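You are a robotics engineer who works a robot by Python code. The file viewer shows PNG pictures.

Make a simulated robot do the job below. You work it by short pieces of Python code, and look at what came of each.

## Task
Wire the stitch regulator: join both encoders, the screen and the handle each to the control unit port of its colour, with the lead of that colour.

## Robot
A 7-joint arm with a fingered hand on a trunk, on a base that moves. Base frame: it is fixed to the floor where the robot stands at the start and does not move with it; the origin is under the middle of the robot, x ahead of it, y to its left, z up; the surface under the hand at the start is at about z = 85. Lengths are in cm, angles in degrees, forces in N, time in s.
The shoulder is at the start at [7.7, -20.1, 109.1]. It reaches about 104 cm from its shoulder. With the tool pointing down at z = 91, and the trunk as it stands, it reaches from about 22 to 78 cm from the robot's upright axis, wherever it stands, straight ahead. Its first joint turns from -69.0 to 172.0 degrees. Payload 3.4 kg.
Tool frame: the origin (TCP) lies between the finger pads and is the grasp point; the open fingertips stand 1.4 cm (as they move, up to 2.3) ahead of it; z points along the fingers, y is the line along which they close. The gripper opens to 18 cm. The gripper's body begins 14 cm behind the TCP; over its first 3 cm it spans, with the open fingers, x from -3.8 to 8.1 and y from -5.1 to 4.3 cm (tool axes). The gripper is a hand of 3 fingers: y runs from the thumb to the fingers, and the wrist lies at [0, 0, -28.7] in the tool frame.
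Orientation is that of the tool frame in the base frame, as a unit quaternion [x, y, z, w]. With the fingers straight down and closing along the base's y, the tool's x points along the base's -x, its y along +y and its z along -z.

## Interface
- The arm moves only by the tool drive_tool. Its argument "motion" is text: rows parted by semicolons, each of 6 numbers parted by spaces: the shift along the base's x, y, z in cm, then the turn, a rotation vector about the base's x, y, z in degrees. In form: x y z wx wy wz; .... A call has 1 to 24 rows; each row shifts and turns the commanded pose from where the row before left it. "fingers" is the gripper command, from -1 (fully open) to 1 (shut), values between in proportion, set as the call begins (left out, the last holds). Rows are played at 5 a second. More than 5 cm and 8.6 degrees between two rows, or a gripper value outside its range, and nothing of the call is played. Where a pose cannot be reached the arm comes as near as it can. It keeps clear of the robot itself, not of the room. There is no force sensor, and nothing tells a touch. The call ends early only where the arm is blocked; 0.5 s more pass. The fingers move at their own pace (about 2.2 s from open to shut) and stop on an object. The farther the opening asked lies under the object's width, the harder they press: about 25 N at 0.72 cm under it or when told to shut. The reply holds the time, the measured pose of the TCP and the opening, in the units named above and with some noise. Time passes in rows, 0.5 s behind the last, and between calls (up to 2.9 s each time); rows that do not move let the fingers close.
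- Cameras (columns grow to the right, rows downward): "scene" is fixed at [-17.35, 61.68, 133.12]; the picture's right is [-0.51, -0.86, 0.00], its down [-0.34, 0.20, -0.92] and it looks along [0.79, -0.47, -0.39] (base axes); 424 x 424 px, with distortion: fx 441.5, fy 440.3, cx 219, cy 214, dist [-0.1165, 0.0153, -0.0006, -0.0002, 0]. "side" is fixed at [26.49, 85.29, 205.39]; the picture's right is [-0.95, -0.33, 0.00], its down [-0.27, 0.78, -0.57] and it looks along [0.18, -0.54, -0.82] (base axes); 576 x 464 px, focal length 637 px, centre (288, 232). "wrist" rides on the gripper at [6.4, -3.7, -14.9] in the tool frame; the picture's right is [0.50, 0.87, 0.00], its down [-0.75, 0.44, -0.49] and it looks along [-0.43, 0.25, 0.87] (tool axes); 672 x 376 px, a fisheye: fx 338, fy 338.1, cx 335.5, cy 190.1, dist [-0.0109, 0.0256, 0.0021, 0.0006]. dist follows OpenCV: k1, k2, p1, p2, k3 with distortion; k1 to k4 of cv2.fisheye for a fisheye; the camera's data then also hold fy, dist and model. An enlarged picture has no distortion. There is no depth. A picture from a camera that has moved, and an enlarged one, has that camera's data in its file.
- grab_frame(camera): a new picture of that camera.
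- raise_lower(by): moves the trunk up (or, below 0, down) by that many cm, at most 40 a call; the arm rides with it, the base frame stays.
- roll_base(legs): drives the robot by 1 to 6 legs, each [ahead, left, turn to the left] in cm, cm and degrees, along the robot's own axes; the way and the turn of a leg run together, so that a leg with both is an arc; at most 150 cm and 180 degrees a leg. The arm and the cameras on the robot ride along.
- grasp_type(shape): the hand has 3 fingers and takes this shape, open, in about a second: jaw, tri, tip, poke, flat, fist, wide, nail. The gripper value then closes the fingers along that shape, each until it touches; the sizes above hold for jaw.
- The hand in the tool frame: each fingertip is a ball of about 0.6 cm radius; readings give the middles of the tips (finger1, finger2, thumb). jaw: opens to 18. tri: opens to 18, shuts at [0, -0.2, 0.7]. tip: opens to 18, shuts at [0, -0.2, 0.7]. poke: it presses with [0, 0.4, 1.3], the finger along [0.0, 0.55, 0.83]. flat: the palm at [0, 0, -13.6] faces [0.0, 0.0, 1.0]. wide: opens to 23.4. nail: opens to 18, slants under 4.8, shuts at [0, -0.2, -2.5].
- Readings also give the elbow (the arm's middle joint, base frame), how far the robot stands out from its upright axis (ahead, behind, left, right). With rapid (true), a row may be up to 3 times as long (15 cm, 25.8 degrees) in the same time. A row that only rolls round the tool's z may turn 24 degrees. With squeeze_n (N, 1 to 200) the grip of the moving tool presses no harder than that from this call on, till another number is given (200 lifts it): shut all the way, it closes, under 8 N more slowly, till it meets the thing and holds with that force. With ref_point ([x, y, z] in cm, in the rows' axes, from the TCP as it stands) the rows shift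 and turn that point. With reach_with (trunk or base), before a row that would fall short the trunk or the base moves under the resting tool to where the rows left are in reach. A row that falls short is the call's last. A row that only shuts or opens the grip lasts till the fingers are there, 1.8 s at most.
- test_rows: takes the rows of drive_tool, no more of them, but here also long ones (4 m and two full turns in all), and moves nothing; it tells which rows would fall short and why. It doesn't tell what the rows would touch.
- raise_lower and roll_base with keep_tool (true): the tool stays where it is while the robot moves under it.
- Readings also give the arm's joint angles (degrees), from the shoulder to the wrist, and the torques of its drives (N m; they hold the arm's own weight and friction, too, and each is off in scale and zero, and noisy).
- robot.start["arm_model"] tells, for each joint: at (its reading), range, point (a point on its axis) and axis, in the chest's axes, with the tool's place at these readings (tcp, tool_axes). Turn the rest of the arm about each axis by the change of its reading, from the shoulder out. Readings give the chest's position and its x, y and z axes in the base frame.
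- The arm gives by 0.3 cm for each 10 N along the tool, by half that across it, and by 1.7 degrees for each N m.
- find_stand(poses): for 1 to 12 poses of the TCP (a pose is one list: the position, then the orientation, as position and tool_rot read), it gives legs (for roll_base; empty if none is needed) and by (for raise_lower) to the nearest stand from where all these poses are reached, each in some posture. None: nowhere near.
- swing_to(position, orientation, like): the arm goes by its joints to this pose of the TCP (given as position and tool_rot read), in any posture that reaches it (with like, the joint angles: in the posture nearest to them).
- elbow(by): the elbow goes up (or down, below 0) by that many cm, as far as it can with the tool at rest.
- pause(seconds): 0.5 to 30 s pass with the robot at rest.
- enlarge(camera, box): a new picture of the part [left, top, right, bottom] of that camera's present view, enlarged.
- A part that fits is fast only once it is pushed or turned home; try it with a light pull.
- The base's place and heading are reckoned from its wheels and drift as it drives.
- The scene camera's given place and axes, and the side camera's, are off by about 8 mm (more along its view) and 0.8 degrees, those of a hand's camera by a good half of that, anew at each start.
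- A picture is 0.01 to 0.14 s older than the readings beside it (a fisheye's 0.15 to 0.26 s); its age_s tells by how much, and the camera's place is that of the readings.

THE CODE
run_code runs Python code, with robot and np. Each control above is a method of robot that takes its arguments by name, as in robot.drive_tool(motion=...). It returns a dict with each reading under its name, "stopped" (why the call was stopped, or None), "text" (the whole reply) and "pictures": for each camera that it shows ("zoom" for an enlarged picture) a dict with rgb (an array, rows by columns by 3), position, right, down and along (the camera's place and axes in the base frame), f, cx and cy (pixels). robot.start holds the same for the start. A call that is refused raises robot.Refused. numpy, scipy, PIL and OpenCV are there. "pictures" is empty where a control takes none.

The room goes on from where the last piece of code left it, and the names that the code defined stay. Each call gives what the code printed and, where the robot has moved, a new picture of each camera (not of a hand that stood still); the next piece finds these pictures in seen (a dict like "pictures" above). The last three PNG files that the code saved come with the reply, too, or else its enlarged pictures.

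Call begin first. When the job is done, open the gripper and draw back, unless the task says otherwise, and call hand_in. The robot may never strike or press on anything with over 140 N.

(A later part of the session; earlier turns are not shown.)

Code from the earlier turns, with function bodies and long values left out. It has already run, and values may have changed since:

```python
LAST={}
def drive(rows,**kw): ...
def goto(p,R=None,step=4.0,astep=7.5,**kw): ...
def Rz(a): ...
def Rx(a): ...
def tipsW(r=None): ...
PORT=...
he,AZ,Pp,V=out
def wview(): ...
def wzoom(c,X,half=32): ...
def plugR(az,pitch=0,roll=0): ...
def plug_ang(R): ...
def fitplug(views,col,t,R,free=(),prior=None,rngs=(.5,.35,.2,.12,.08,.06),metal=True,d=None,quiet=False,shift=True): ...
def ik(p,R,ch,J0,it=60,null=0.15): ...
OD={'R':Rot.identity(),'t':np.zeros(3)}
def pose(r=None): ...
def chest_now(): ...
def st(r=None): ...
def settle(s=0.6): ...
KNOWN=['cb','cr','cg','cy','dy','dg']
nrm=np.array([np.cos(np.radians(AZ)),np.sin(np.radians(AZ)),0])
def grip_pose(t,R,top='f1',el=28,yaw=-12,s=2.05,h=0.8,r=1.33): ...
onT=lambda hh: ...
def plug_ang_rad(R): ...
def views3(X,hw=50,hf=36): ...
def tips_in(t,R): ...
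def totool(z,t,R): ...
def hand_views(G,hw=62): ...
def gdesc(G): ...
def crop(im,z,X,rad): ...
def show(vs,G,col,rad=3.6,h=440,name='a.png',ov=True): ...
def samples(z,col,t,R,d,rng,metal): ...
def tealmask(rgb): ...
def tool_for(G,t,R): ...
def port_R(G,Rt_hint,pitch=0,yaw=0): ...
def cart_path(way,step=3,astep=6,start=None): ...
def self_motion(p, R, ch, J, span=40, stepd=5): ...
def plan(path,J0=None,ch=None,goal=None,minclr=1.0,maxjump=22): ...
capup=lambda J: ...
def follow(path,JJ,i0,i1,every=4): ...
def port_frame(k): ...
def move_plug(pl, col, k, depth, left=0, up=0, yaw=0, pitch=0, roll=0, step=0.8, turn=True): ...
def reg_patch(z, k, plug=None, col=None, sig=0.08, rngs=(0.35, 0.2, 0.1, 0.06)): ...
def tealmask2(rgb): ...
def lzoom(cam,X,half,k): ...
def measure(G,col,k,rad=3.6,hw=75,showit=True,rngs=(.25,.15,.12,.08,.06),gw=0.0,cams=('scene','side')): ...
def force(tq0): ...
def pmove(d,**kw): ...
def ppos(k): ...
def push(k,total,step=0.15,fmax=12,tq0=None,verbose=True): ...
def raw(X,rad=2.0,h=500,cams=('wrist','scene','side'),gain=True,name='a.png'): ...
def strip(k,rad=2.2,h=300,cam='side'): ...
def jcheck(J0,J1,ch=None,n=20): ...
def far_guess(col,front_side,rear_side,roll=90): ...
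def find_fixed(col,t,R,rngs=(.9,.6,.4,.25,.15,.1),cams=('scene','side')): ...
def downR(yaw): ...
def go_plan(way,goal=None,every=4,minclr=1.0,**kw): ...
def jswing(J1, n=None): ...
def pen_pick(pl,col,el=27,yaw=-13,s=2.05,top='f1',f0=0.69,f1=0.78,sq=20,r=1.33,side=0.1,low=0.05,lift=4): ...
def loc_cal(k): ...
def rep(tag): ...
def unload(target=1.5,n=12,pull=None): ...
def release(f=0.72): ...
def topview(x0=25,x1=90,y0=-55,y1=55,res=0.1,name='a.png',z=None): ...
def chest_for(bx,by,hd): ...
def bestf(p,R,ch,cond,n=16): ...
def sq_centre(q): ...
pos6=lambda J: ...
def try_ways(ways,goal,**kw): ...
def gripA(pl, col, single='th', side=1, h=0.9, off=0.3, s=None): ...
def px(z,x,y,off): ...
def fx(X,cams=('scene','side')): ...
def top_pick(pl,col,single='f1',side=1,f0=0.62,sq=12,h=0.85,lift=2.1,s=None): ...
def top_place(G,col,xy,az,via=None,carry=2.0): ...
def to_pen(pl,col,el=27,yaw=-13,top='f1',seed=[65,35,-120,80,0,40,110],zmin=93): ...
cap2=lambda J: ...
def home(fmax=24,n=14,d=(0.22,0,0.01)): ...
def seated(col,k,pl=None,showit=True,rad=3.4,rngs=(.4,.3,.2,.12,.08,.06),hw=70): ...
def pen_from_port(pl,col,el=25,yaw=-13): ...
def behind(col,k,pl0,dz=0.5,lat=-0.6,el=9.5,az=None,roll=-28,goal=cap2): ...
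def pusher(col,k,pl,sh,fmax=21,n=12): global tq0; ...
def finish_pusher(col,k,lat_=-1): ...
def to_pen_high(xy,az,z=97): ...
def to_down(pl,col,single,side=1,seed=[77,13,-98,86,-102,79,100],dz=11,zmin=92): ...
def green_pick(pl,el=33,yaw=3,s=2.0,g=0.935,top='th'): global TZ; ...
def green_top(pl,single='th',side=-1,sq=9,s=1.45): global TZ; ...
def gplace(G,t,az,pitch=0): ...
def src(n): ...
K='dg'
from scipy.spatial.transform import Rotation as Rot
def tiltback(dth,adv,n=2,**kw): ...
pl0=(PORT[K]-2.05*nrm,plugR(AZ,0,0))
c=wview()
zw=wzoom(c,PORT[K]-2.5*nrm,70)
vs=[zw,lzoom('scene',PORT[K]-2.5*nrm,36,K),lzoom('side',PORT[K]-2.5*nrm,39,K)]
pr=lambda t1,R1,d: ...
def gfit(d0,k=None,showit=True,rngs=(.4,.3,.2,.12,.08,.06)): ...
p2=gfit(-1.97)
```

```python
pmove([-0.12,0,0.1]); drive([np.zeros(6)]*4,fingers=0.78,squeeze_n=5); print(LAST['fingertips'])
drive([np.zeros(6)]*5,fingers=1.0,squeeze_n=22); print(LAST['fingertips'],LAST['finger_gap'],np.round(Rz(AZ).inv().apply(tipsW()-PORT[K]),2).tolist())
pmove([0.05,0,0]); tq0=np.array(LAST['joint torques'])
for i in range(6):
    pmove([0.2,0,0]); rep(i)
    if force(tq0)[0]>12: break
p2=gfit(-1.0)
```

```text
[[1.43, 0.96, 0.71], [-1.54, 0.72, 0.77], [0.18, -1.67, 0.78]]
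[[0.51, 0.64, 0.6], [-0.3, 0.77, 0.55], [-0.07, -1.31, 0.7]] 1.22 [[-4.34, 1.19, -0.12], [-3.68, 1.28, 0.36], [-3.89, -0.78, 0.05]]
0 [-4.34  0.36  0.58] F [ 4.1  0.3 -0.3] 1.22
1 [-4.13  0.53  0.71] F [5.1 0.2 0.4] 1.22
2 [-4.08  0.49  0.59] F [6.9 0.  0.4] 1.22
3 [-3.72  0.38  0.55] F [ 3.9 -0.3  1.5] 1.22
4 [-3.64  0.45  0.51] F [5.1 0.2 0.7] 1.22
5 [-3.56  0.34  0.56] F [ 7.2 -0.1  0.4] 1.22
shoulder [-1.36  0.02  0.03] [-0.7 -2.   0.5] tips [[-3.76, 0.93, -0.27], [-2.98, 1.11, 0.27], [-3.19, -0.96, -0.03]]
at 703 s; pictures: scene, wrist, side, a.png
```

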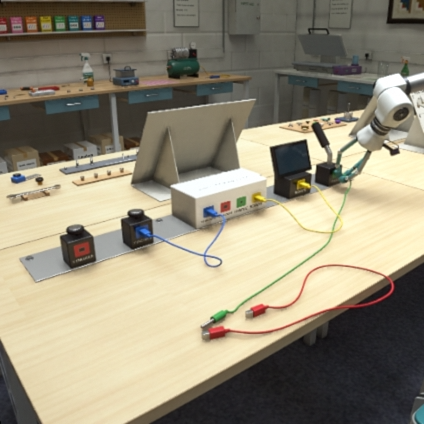

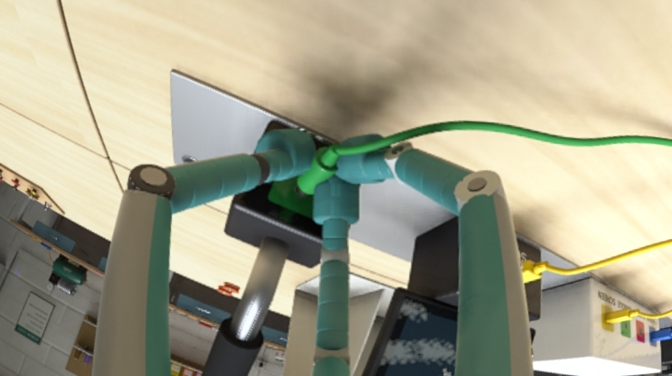

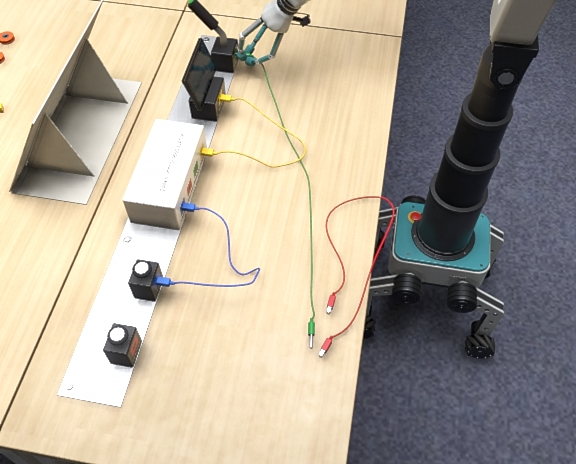

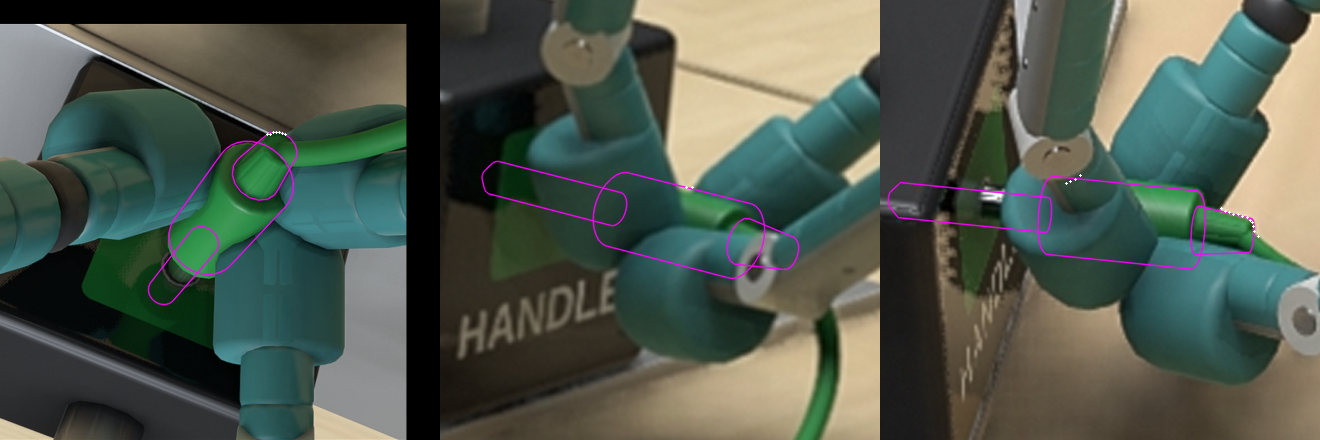

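```python
for i in range(11):
    pmove([0.2,0,0.01]); rep(i)
    if force(tq0)[0]>17: break
settle(); print(np.round(Rz(AZ).inv().apply(tipsW()-PORT[K]),2).tolist()); raw(PORT[K]-1.5*nrm+[0,0,0.5],rad=3.5,h=440)
```

```text
0 [-3.49  0.32  0.62] F [ 9.7  0.9 -0.2] 1.23
1 [-3.31  0.37  0.45] F [11.5  0.4 -0.3] 1.23
2 [-3.24  0.41  0.58] F [13.4  0.6 -0.4] 1.25
3 [-2.79  0.52  0.58] F [10.3  0.5  1.4] 1.25
4 [-2.8   0.48  0.58] F [11.1  1.1  0. ] 1.26
5 [-2.4   0.59  0.46] F [10.7  1.   1.2] 1.26
6 [-2.32  0.7   0.51] F [9.6 0.  2.3] 1.27
7 [-2.3   0.69  0.53] F [11.9  0.1  1.7] 1.27
8 [-2.28  0.68  0.53] F [15.2  0.2  0.4] 1.24
9 [-2.07  0.46  0.59] F [18.6  0.9  0.4] 1.24
[[-2.09, 1.09, -0.16], [-1.76, 1.1, 0.27], [-1.74, -0.96, -0.02]]
at 710 s; pictures: scene, wrist, side, a.png
```

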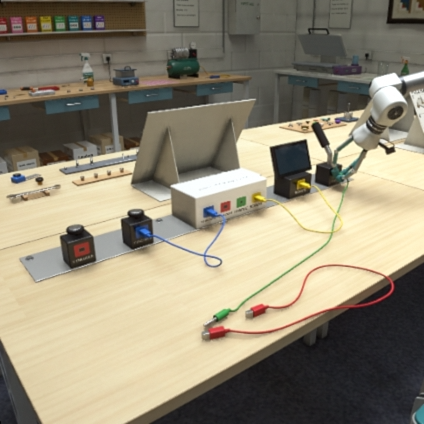

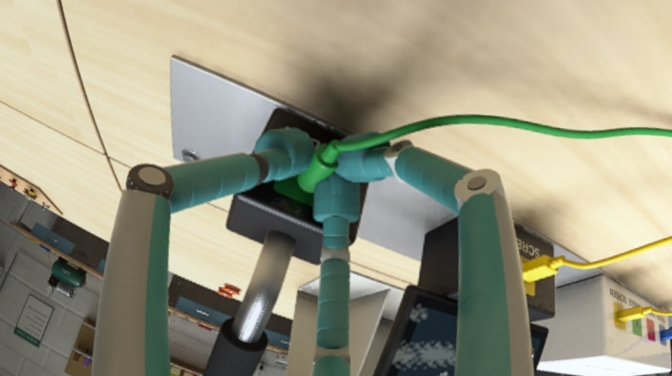

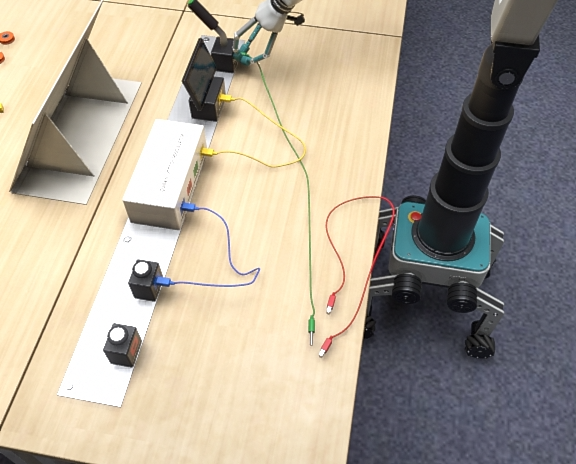

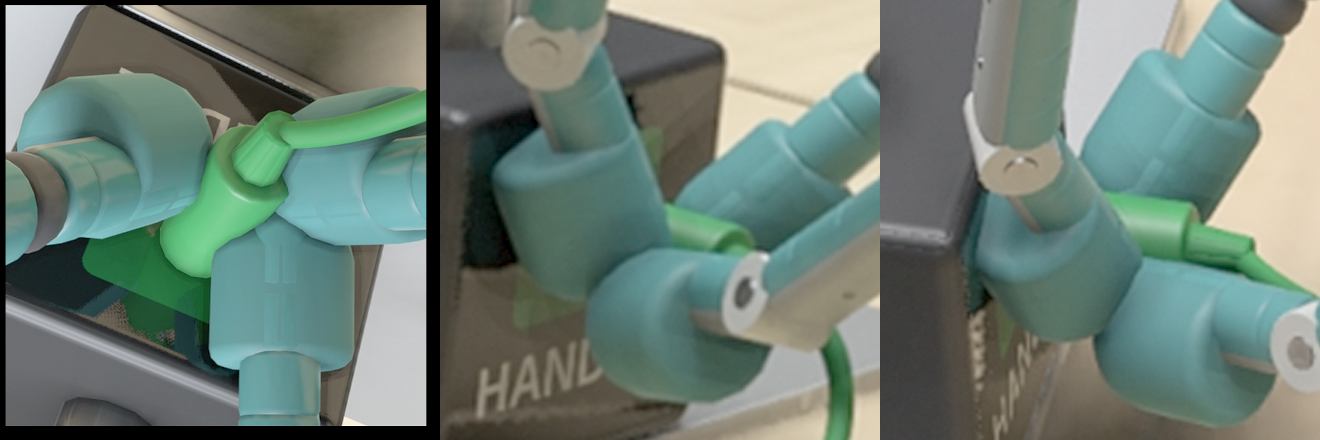

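```python
unload(pull=3); print(np.round(Rz(AZ).inv().apply(tipsW()-PORT[K]),2).tolist()); pmove([0.15,0,0])
drive([np.zeros(6),np.r_[-0.1*nrm,0,0,0],np.r_[-0.25*nrm,0,0,0],np.r_[-0.4*nrm,0,0,0],np.r_[-0.5*nrm,0,0,0]],fingers=0.66); print(LAST['finger_gap'])
pmove([-0.6,0,0.1])
p2,_=seated('g',K)
```

```text
pulled [-2.33  0.32  0.67] F [-4.  -1.1  3.7] 1.2
[[-2.42, 0.96, -0.12], [-1.8, 1.0, 0.37], [-2.03, -1.02, -0.01]]
3.19
dg shoulder (in,left,up) [-0.05 -0.02  0.05] y/p/r [-0.1 -1.   3.8] n [28, 43, 51] reg [ 0.07 -0.02 -0.1 ]
at 717 s; pictures: scene, wrist, side, a.png
```

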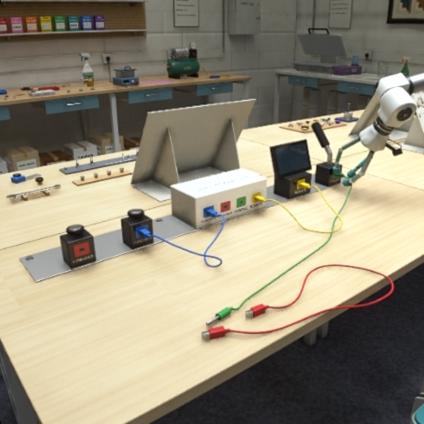

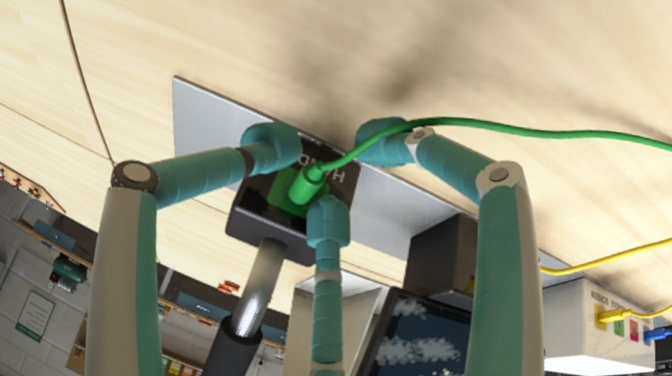

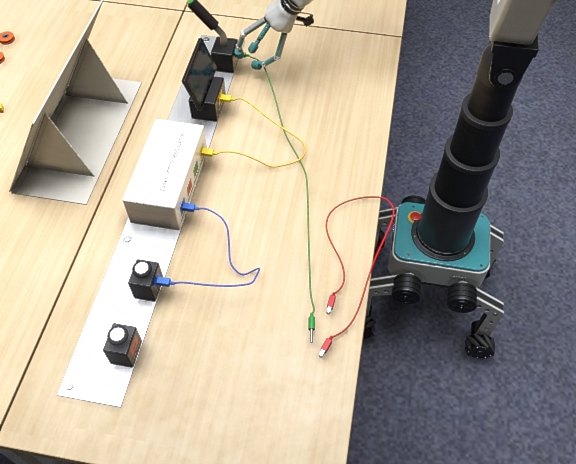

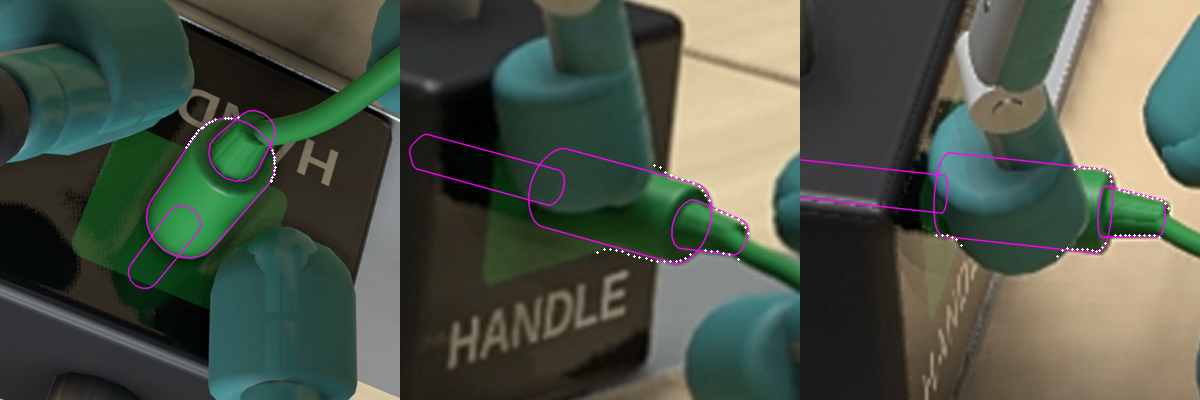

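```python
pmove([-0.7,0.3,0.5]); tiltback(-8,-0.2); pmove([0,0,1.0]); tiltback(-8,-0.2);  pmove([0,0,1.0]); settle()
raw(PORT[K]-4*nrm+[0,0,0],rad=6,h=440); st()
```

```text
tilt 24.2 piv [-4.87  0.11  0.76] F [-0.1 -1.3  2.4] 3.1
tilt 16.3 piv [-5.16  0.05  1.6 ] F [ 0.  -1.3  2.8] 3.12
t 721.3 pos [ 78.69 -40.83  92.82] az/el/roll [9.6, 73.6, 94.0] gap 3.12 J [73, 38, -92, 86, -116, 67, 146] clr 30.0
at 721 s; pictures: scene, wrist, side, a.png
```

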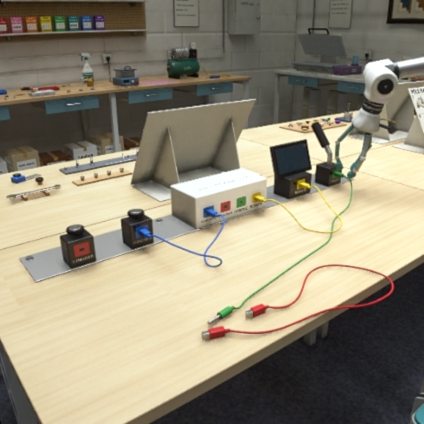

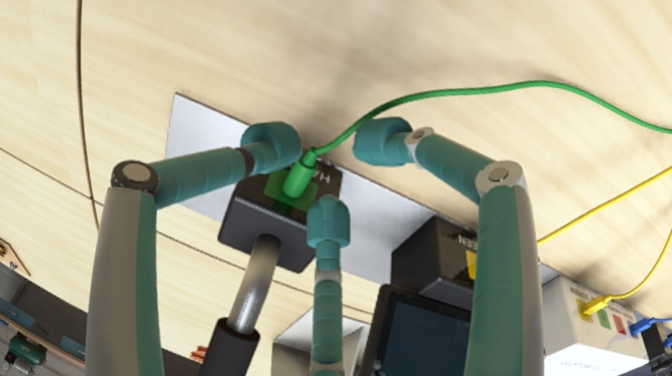

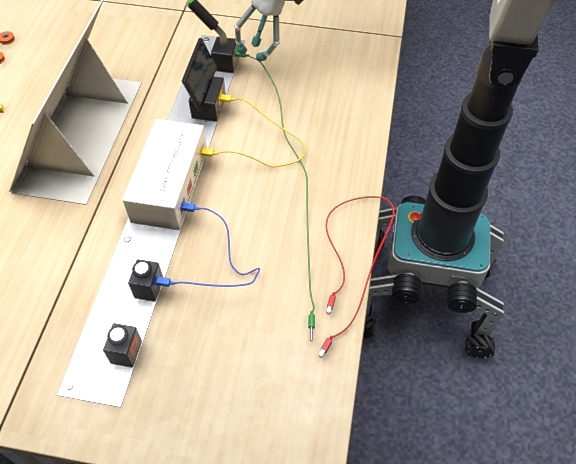

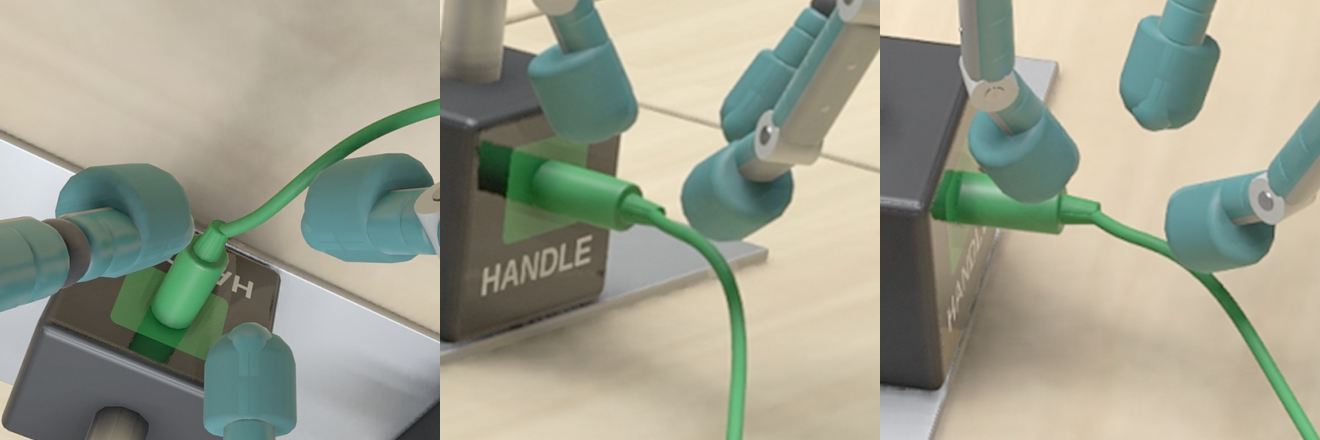

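```python
tiltback(-8,0); tiltback(-8,0); pmove([0.3,0,2.0]); pmove([0,0,1.0]); settle(); st()
p2,_=seated('g',K,showit=False)
raw(PORT[K]-0.8*nrm,rad=2.2,h=440)
```

```text
tilt 8.2 piv [-5.26  0.11  2.76] F [-0.3 -1.5  4.4] 3.12
tilt 0.4 piv [-5.13  0.1   2.71] F [ 0.2 -1.8  4.6] 3.12
t 725.0 pos [ 79.05 -40.71  95.76] az/el/roll [38.8, 89.6, 123.1] gap 3.12 J [76, 31, -88, 68, -100, 80, 130] clr 35.1 
dg shoulder (in,left,up) [-0.03 -0.    0.12] y/p/r [ 0.2 -0.2 10.8] n [67, 49, 98] reg [ 0.13 -0.01 -0.03]
at 726 s; pictures: scene, wrist, side, a.png
```

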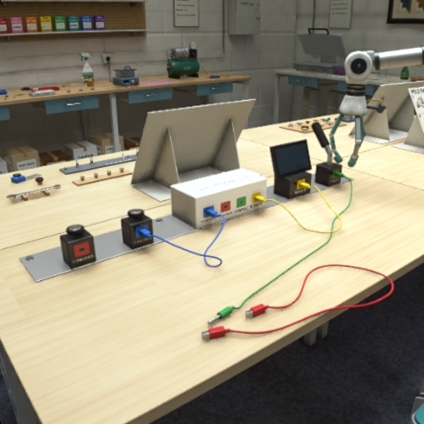

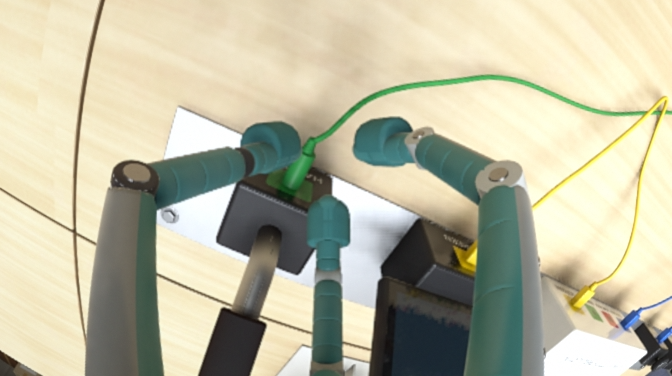

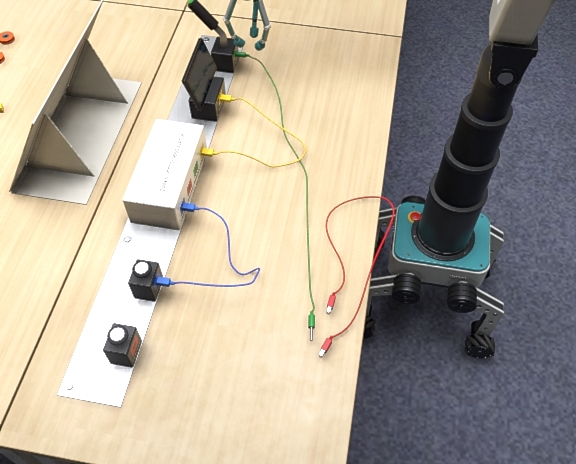

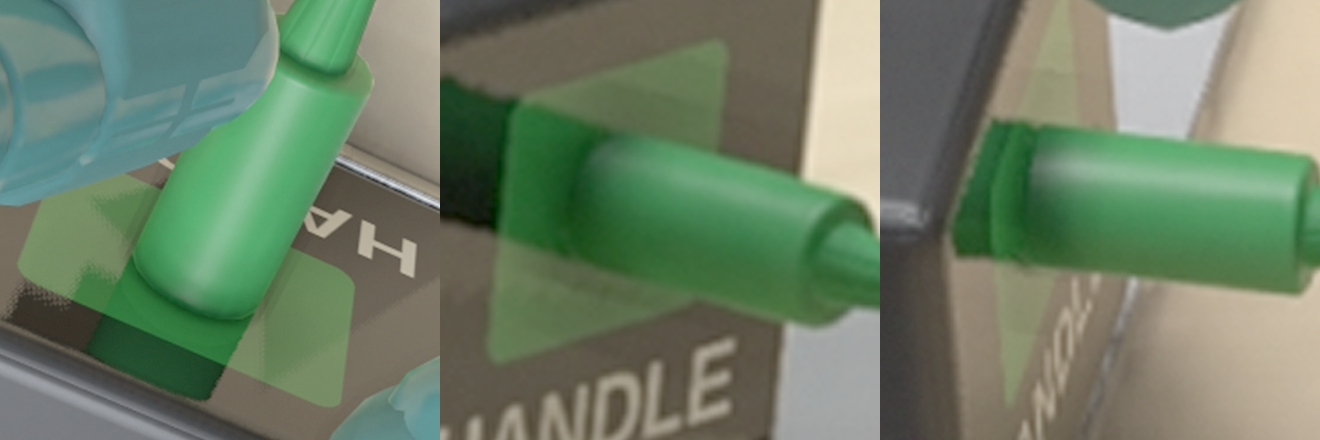

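```python
raw(PORT[K]-0.05*nrm,rad=1.1,h=620,cams=('wrist','side'))
```

```text
at 726 s; pictures: a.png
```

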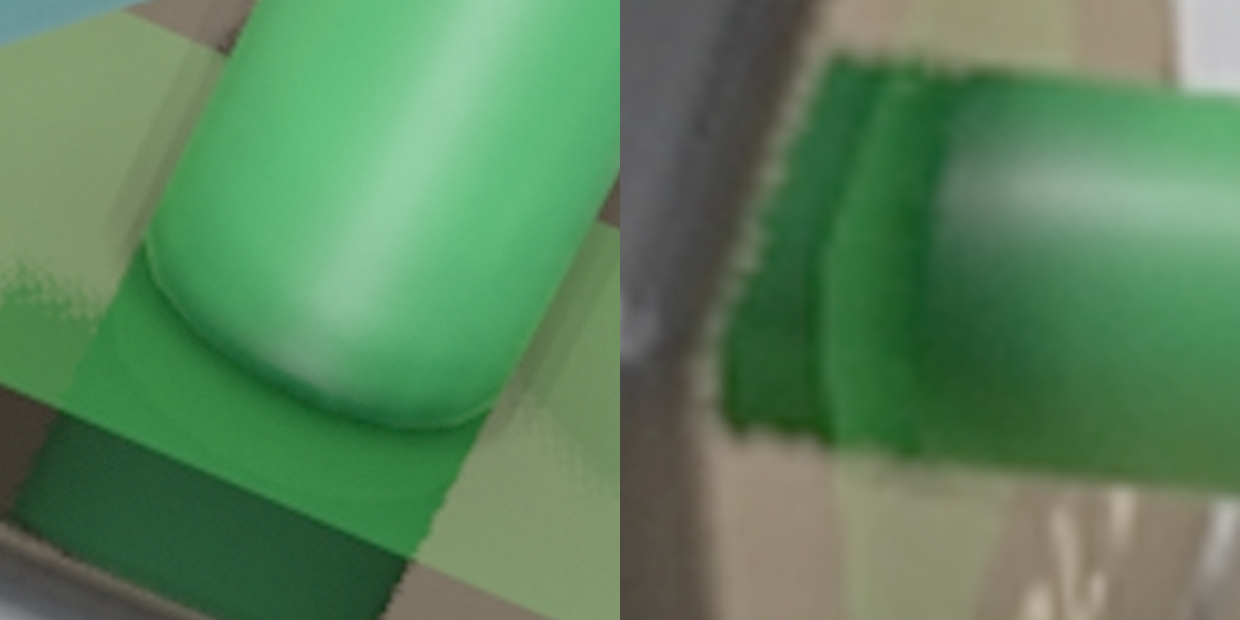

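```python
def tipsP(k=None): return np.round(Rz(AZ).inv().apply(tipsW()-PORT[k or K]),2)
def yawto(azth):
    # vertical hand with the thumb at this azimuth from the TCP
    y=-np.array([np.cos(np.radians(azth)),np.sin(np.radians(azth)),0]); z=np.array([0,0,-1.]); return Rot.from_matrix(np.c_[np.cross(y,z),y,z])
Rv=yawto(AZ-60); sh=np.array([0.1,-0.01,-0.04])
p1=PORT[K]+Rz(AZ).apply([-4.5,0,0.75])-sh
print(ik(p1,Rv,chest_now(),np.array(LAST['joint angles']),40,0.03)[:3])
goto(p1+[0,0,4],Rv,fingers=0.78); goto(p1+[0,0,1.5],Rv,step=1); settle(); print(tipsP()); st()
ref_imgs=[lzoom('side',PORT[K]-1.5*nrm,39,K),lzoom('scene',PORT[K]-1.5*nrm,36,K)]
raw(PORT[K]-3*nrm+[0,0,0.5],rad=3.5,h=440)
```

```text
(array([ 72.59,  28.6 , -91.62,  61.14, -98.95,  74.05,  94.02]), np.float64(3.552713678800501e-15), np.float64(40.94809939296245))
[[-6.24  0.32  1.61]
 [-3.7   1.54  1.69]
 [-3.77 -1.27  1.78]]
t 728.8 pos [ 79.6  -41.24  91.88] az/el/roll [29.1, 89.9, 81.1] gap 2.0 J [74, 29, -91, 64, -99, 75, 96] clr 31.1
at 729 s; pictures: scene, wrist, side, a.png
```

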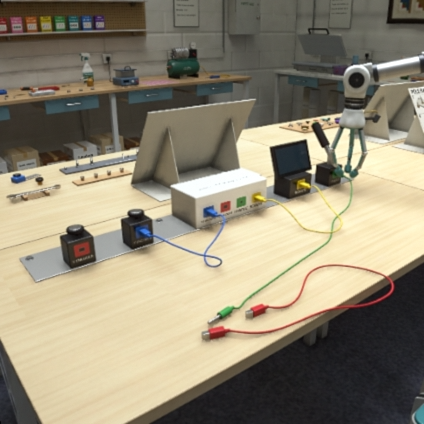

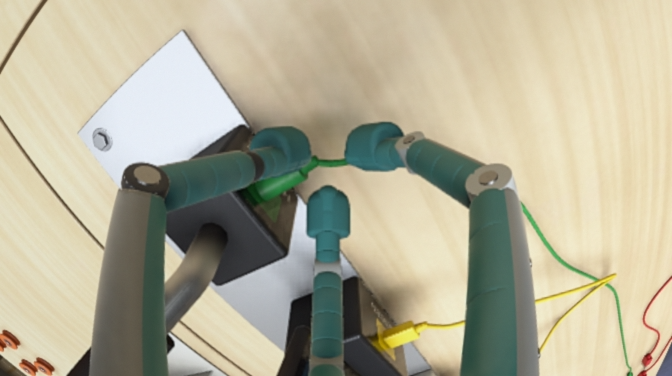

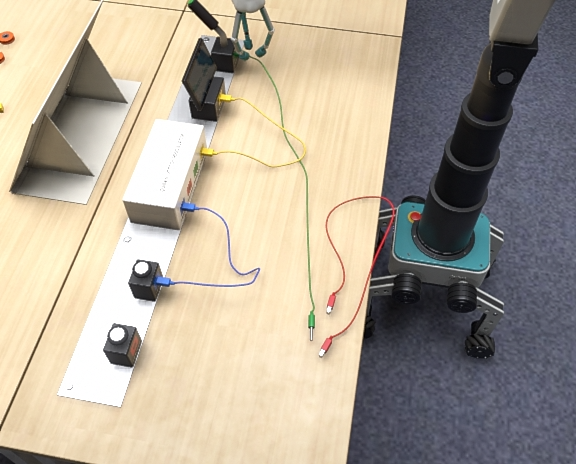

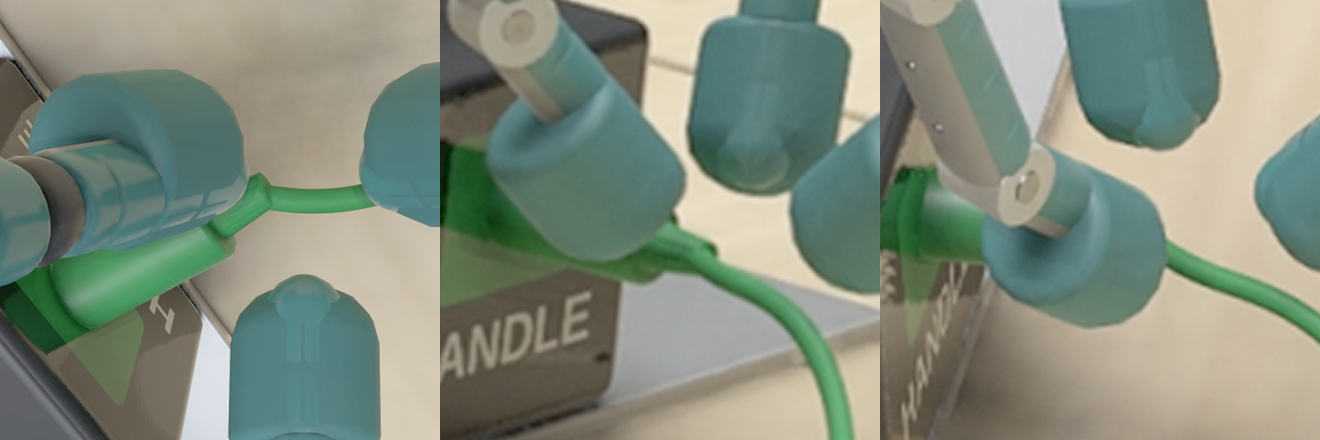

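```python
pmove([0,-0.1,-0.8]); pmove([0,0,-0.8]); settle(); print(tipsP())
drive([np.zeros(6)]*4,fingers=0.88,squeeze_n=25); pmove([0.05,0,0]); print(tipsP(),LAST['finger_gap']); tq0=np.array(LAST['joint torques']); ims=[strip(K,2.2,300)]
for i in range(10):
    pmove([0.18,0,0]); rep(i); print('   ',tipsP().tolist())
    if force(tq0)[0]>20 or LAST['finger_gap']>1.55: break
settle(); raw(PORT[K]-2*nrm+[0,0,0.3],rad=3,h=440)
```

```text
[[-6.17  0.16  0.02]
 [-3.63  1.38  0.1 ]
 [-3.7  -1.43  0.19]]
[[-5.57  0.09 -0.12]
 [-3.84  1.19 -0.07]
 [-3.87 -0.87 -0.11]] 0.95
0 [-4.3  -0.04  0.67] F [ 0.   0.4 -0. ] 0.92
    [[-5.4, -0.06, -0.16], [-3.67, 1.04, -0.11], [-3.7, -1.02, -0.15]]
1 [-4.05  0.11  0.84] F [0.4 0.3 0.6] 0.92
    [[-5.15, 0.08, 0.01], [-3.42, 1.18, 0.06], [-3.45, -0.88, 0.02]]
2 [-3.96  0.04  0.78] F [ 1.   0.6 -0.3] 0.92
    [[-5.06, 0.02, -0.05], [-3.33, 1.12, 0.0], [-3.36, -0.94, -0.04]]
3 [-3.77 -0.01  0.76] F [2.5 0.3 0.4] 1.15
    [[-4.88, -0.04, -0.07], [-3.24, 1.03, -0.01], [-3.2, -0.95, 0.06]]
4 [-3.72  0.    0.78] F [4.3 0.7 0.8] 1.01
    [[-4.96, -0.08, -0.0], [-3.2, 1.04, 0.08], [-3.15, -1.04, 0.05]]
5 [-3.61 -0.03  0.75] F [5.9 0.3 0.5] 1.11
    [[-4.78, -0.03, 0.09], [-3.1, 1.01, 0.05], [-3.07, -0.93, -0.03]]
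6 [-3.35  0.01  0.79] F [5.6 1.  1.1] 1.2
    [[-4.37, 0.17, 0.12], [-3.29, 0.83, 0.18], [-2.71, -1.04, 0.05]]
7 [-3.29 -0.15  0.75] F [7.  0.9 0.4] 1.01
    [[-4.47, -0.03, 0.05], [-3.22, 0.69, 0.11], [-2.65, -1.2, 0.01]]
8 [-3.11 -0.16  0.65] F [ 7.4  0.8 -1. ] 0.96
    [[-4.33, -0.13, -0.13], [-3.18, 0.85, 0.05], [-2.48, -1.17, -0.22]]
9 [-3.03 -0.1   0.8 ] F [8.7 1.3 0.3] 0.99
    [[-4.47, -0.01, 0.01], [-3.1, 0.85, 0.24], [-2.4, -1.11, -0.07]]
at 740 s; pictures: scene, wrist, side, a.png
```

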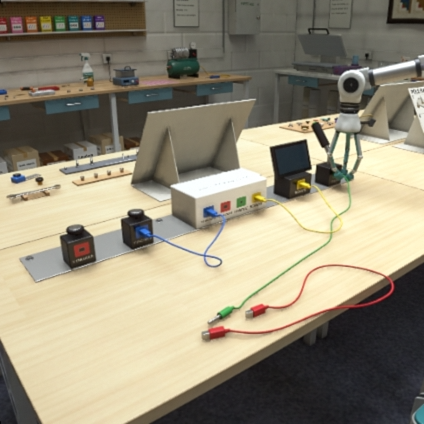

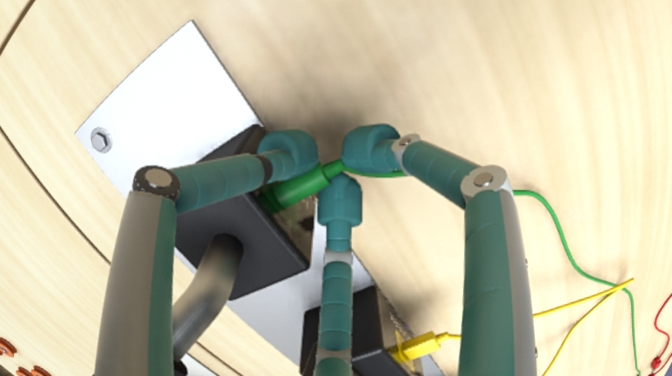

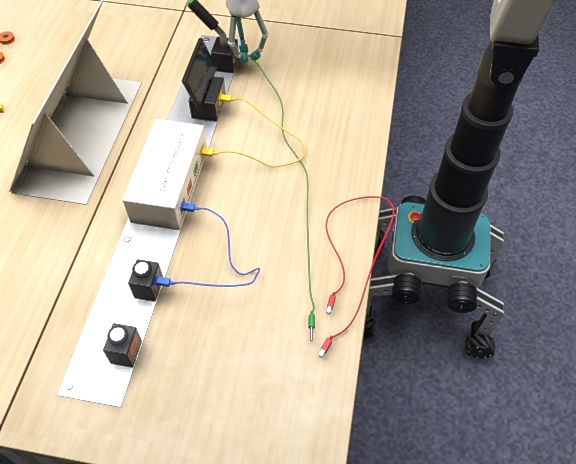

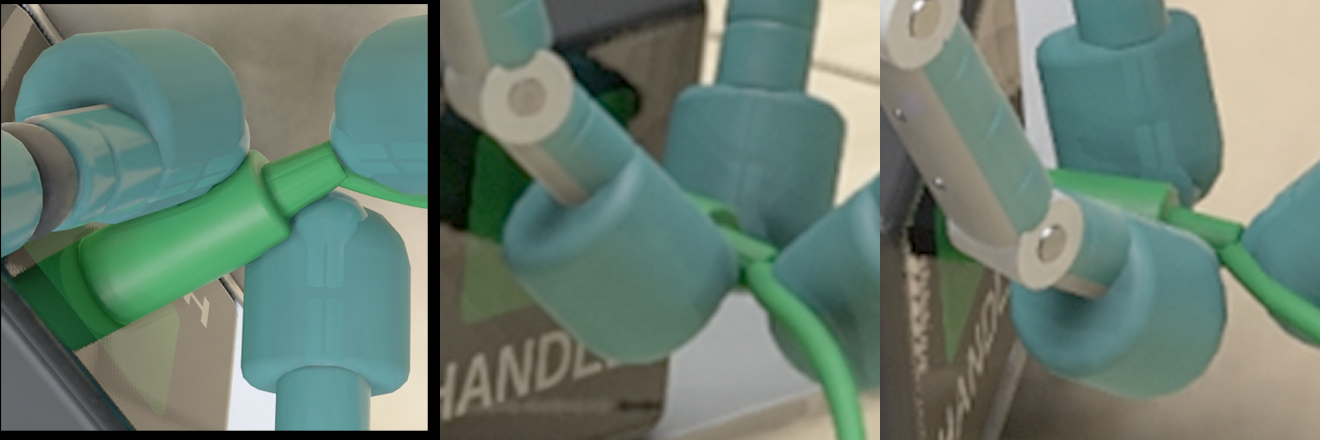

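```python
drive([np.zeros(6)]*4,fingers=1.0,squeeze_n=20); rep('shut'); print(tipsP().tolist())
for i in range(6):
    if force(tq0)[0]>20: break
    pmove([0.18,0,0]); rep(i); print('   ',tipsP().tolist())
    if abs(tipsP()[0,1])>0.45 or abs(tipsP()[0,2])>0.45: break
settle(); raw(PORT[K]-2*nrm+[0,0,0.3],rad=3,h=440)
```

```text
shut [-3.06 -0.09  0.58] F [9.4 2.1 1.4] 0.96
[[-4.33, 0.06, -0.05], [-3.35, 0.76, -0.01], [-2.63, -0.86, 0.02]]
0 [-3.04 -0.09  0.56] F [11.1  3.3 -0.1] 0.97
    [[-4.31, 0.06, -0.07], [-3.32, 0.84, 0.05], [-2.61, -0.86, -0.0]]
1 [-2.99 -0.17  0.61] F [14.7  3.3  0.9] 0.97
    [[-4.26, -0.02, -0.02], [-3.3, 0.68, 0.01], [-2.56, -0.94, 0.05]]
2 [-2.94 -0.18  0.6 ] F [17.6  3.5  0.9] 0.97
    [[-4.22, -0.07, -0.04], [-3.27, 0.76, 0.04], [-2.52, -0.96, 0.04]]
3 [-2.88 -0.17  0.57] F [19.5  2.8  0.8] 1.01
    [[-4.25, -0.08, -0.01], [-3.29, 0.72, 0.09], [-2.45, -0.94, 0.01]]
4 [-2.81 -0.23  0.42] F [22.9  4.1 -0.1] 1.0
    [[-4.19, -0.14, -0.16], [-3.23, 0.66, -0.06], [-2.42, -0.95, -0.19]]
at 744 s; pictures: scene, wrist, side, a.png
```

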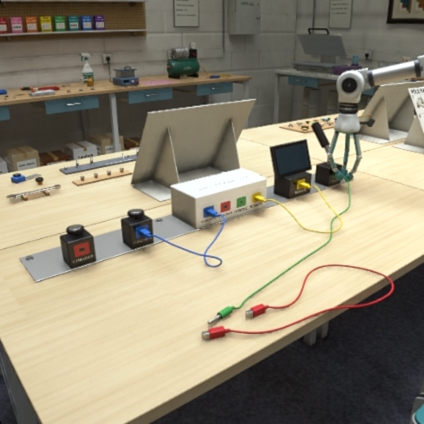

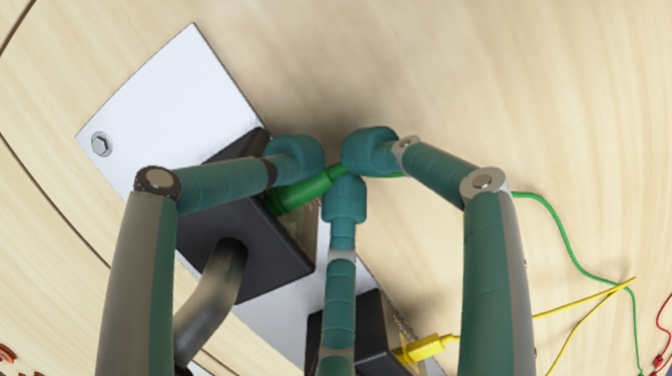

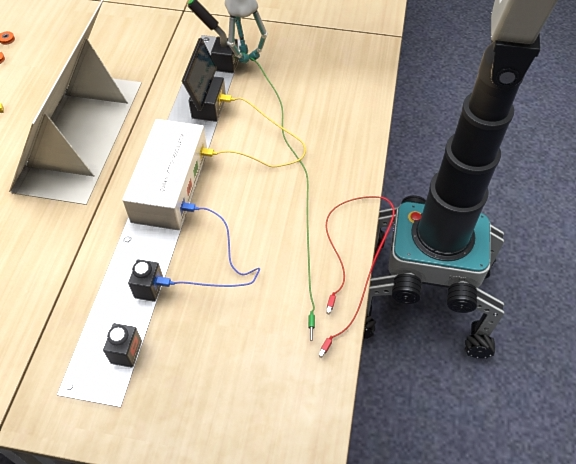

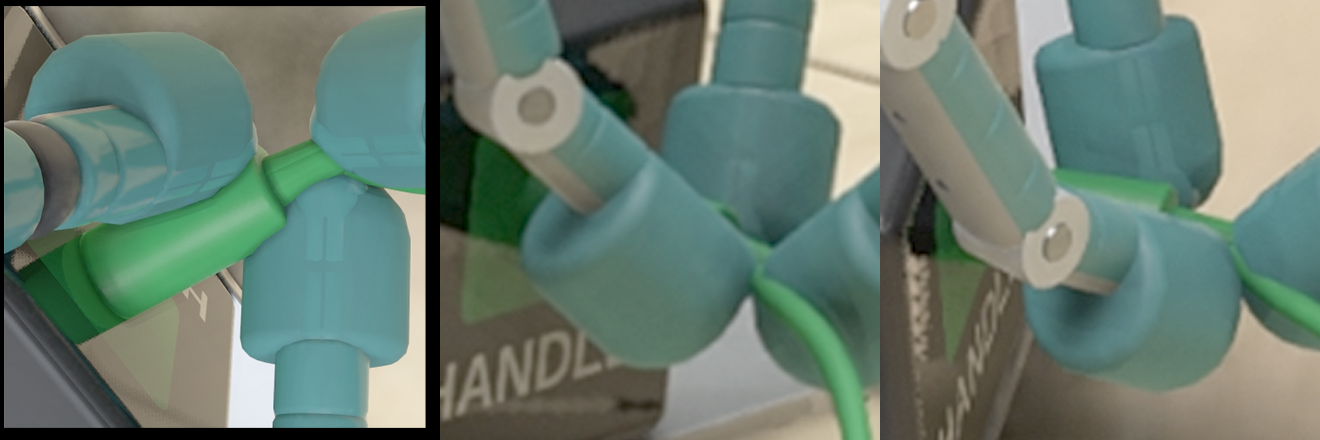

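```python
unload(target=2.5)
drive([np.zeros(6),np.r_[-0.1*nrm,0,0,0],np.r_[-0.2*nrm,0,0,0],np.r_[-0.3*nrm,0,0,0]],fingers=0.7,squeeze_n=20); print(tipsP())
pmove([-0.4,0,1.0]); pmove([-0.2,0,2.0]); pmove([-1,0,3.0]); settle()
p2,_=seated('g',K); st()
```

```text
unloaded [-3.21 -0.26  0.64] F [-1.   0.2  1.7] 1.0
[[-5.9  -0.11  0.07]
 [-2.83  1.45  0.09]
 [-2.9  -1.85  0.1 ]]
dg shoulder (in,left,up) [-0.03 -0.04  0.1 ] y/p/r [ 0.  -0.3 14.4] n [20, 48, 97] reg [ 0.02 -0.1  -0.04]
t 752.5 pos [ 78.65 -41.62  96.27] az/el/roll [64.2, 89.8, 116.1] gap 2.85 J [77, 32, -90, 70, -98, 79, 98] clr 35.5
at 752 s; pictures: scene, wrist, side, a.png
```

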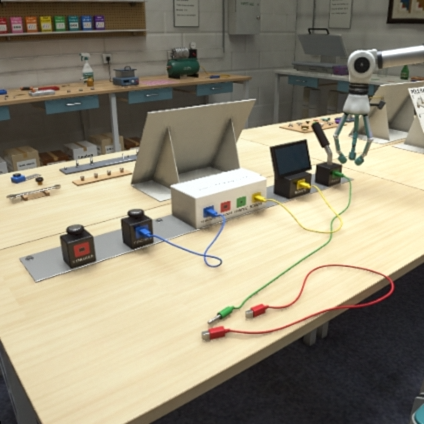

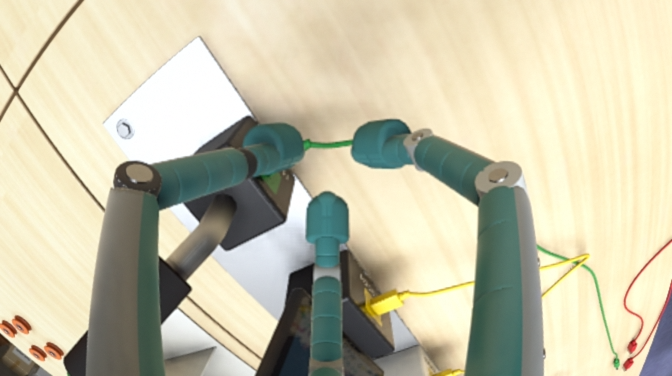

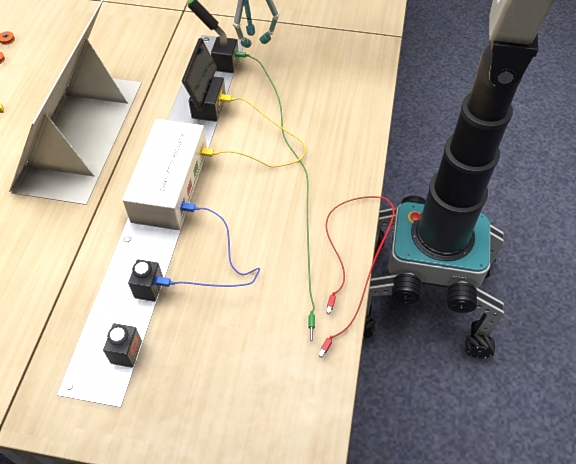

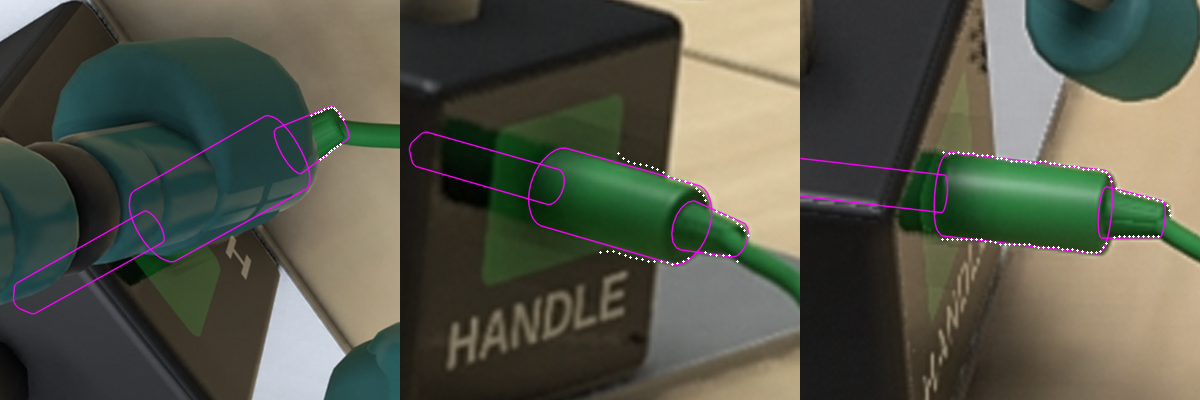

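```python
p,R=pose(); goto(p-16*nrm+[0,0,6],R,fingers=0.5); st()
print(LAST.keys()); print({k:LAST[k] for k in LAST if 'base' in k or 'trunk' in k})
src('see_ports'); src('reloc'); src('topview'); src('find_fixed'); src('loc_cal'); print(OD, KNOWN)
```

```text
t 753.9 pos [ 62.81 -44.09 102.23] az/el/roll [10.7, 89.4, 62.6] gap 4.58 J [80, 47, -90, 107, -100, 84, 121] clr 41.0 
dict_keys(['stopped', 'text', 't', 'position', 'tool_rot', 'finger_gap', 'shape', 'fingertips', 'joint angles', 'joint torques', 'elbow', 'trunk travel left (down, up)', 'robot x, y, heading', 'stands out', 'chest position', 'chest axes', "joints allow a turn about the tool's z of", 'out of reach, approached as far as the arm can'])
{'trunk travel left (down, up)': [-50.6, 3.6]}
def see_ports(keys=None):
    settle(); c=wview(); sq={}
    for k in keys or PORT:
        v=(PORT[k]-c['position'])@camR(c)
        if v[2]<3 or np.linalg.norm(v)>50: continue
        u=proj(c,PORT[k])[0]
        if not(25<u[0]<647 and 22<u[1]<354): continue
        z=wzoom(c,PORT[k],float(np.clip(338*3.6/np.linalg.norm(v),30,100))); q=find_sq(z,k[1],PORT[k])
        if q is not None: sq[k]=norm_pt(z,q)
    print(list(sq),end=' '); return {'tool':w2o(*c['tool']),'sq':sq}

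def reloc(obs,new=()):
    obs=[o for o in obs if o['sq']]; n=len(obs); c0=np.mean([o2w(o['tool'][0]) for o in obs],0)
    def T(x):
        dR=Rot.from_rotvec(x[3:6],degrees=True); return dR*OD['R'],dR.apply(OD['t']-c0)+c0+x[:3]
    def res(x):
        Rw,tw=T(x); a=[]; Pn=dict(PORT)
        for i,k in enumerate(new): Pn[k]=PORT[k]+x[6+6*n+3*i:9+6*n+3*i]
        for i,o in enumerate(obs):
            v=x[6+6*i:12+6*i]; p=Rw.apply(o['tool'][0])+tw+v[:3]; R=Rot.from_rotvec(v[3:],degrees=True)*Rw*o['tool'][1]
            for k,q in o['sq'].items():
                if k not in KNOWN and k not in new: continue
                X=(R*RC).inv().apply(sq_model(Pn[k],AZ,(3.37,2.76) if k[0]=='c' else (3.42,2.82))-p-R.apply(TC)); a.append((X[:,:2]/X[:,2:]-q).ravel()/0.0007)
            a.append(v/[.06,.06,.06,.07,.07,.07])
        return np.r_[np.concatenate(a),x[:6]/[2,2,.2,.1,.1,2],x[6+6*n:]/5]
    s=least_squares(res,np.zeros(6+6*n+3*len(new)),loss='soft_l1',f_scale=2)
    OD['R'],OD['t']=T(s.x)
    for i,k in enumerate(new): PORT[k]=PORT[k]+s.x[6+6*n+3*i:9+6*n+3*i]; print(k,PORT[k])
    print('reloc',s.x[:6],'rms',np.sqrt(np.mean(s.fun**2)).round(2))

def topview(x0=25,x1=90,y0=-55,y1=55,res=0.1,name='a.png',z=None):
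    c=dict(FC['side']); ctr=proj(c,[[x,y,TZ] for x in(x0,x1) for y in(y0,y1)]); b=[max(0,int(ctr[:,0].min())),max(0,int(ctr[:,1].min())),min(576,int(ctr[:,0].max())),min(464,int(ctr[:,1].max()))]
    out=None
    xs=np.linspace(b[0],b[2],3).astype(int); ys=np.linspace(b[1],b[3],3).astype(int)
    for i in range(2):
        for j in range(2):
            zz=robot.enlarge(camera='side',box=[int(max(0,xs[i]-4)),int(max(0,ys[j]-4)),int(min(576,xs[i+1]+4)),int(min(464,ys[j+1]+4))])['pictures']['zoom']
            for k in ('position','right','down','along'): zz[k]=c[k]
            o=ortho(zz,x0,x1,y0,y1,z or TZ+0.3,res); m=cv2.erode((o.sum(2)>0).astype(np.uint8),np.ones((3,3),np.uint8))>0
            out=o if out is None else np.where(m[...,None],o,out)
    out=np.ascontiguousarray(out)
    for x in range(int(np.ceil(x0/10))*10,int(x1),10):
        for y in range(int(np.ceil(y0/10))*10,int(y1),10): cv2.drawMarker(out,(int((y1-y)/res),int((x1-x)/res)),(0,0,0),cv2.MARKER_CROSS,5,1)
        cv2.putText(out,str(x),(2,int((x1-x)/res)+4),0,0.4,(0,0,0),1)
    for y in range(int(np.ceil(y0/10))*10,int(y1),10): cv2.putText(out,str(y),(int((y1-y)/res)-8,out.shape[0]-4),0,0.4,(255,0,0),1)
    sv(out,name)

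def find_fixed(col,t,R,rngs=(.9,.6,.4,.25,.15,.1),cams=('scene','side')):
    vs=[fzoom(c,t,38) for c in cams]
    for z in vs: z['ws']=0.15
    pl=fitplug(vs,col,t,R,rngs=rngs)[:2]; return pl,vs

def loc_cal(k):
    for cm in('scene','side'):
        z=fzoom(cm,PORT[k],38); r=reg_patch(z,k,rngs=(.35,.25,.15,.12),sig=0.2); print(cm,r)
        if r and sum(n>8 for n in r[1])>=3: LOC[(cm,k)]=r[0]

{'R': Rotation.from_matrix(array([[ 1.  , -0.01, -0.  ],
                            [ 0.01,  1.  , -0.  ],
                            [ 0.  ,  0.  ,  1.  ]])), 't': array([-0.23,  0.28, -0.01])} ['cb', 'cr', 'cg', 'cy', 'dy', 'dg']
at 754 s; pictures: scene, wrist, side
```

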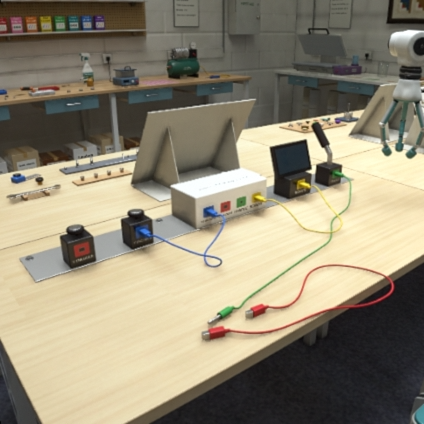

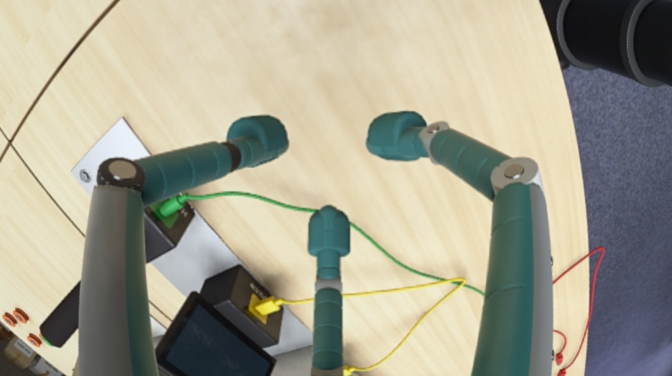

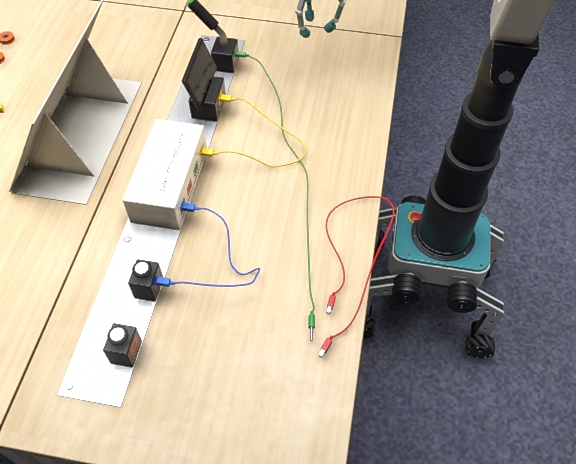

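```python
print(LAST['robot x, y, heading'],LAST['stands out'],LAST['out of reach, approached as far as the arm can'])
topview(25,90,-55,55,0.1)
```

```text
[15.85, -36.83, 7.7] [55.5, 27.9, 26.8, 53.7] row 2 (row 2: joint 5 at its end (1 is at the shoulder); short by 0.2 cm and 4.0 degrees)
at 754 s; pictures: a.png
```

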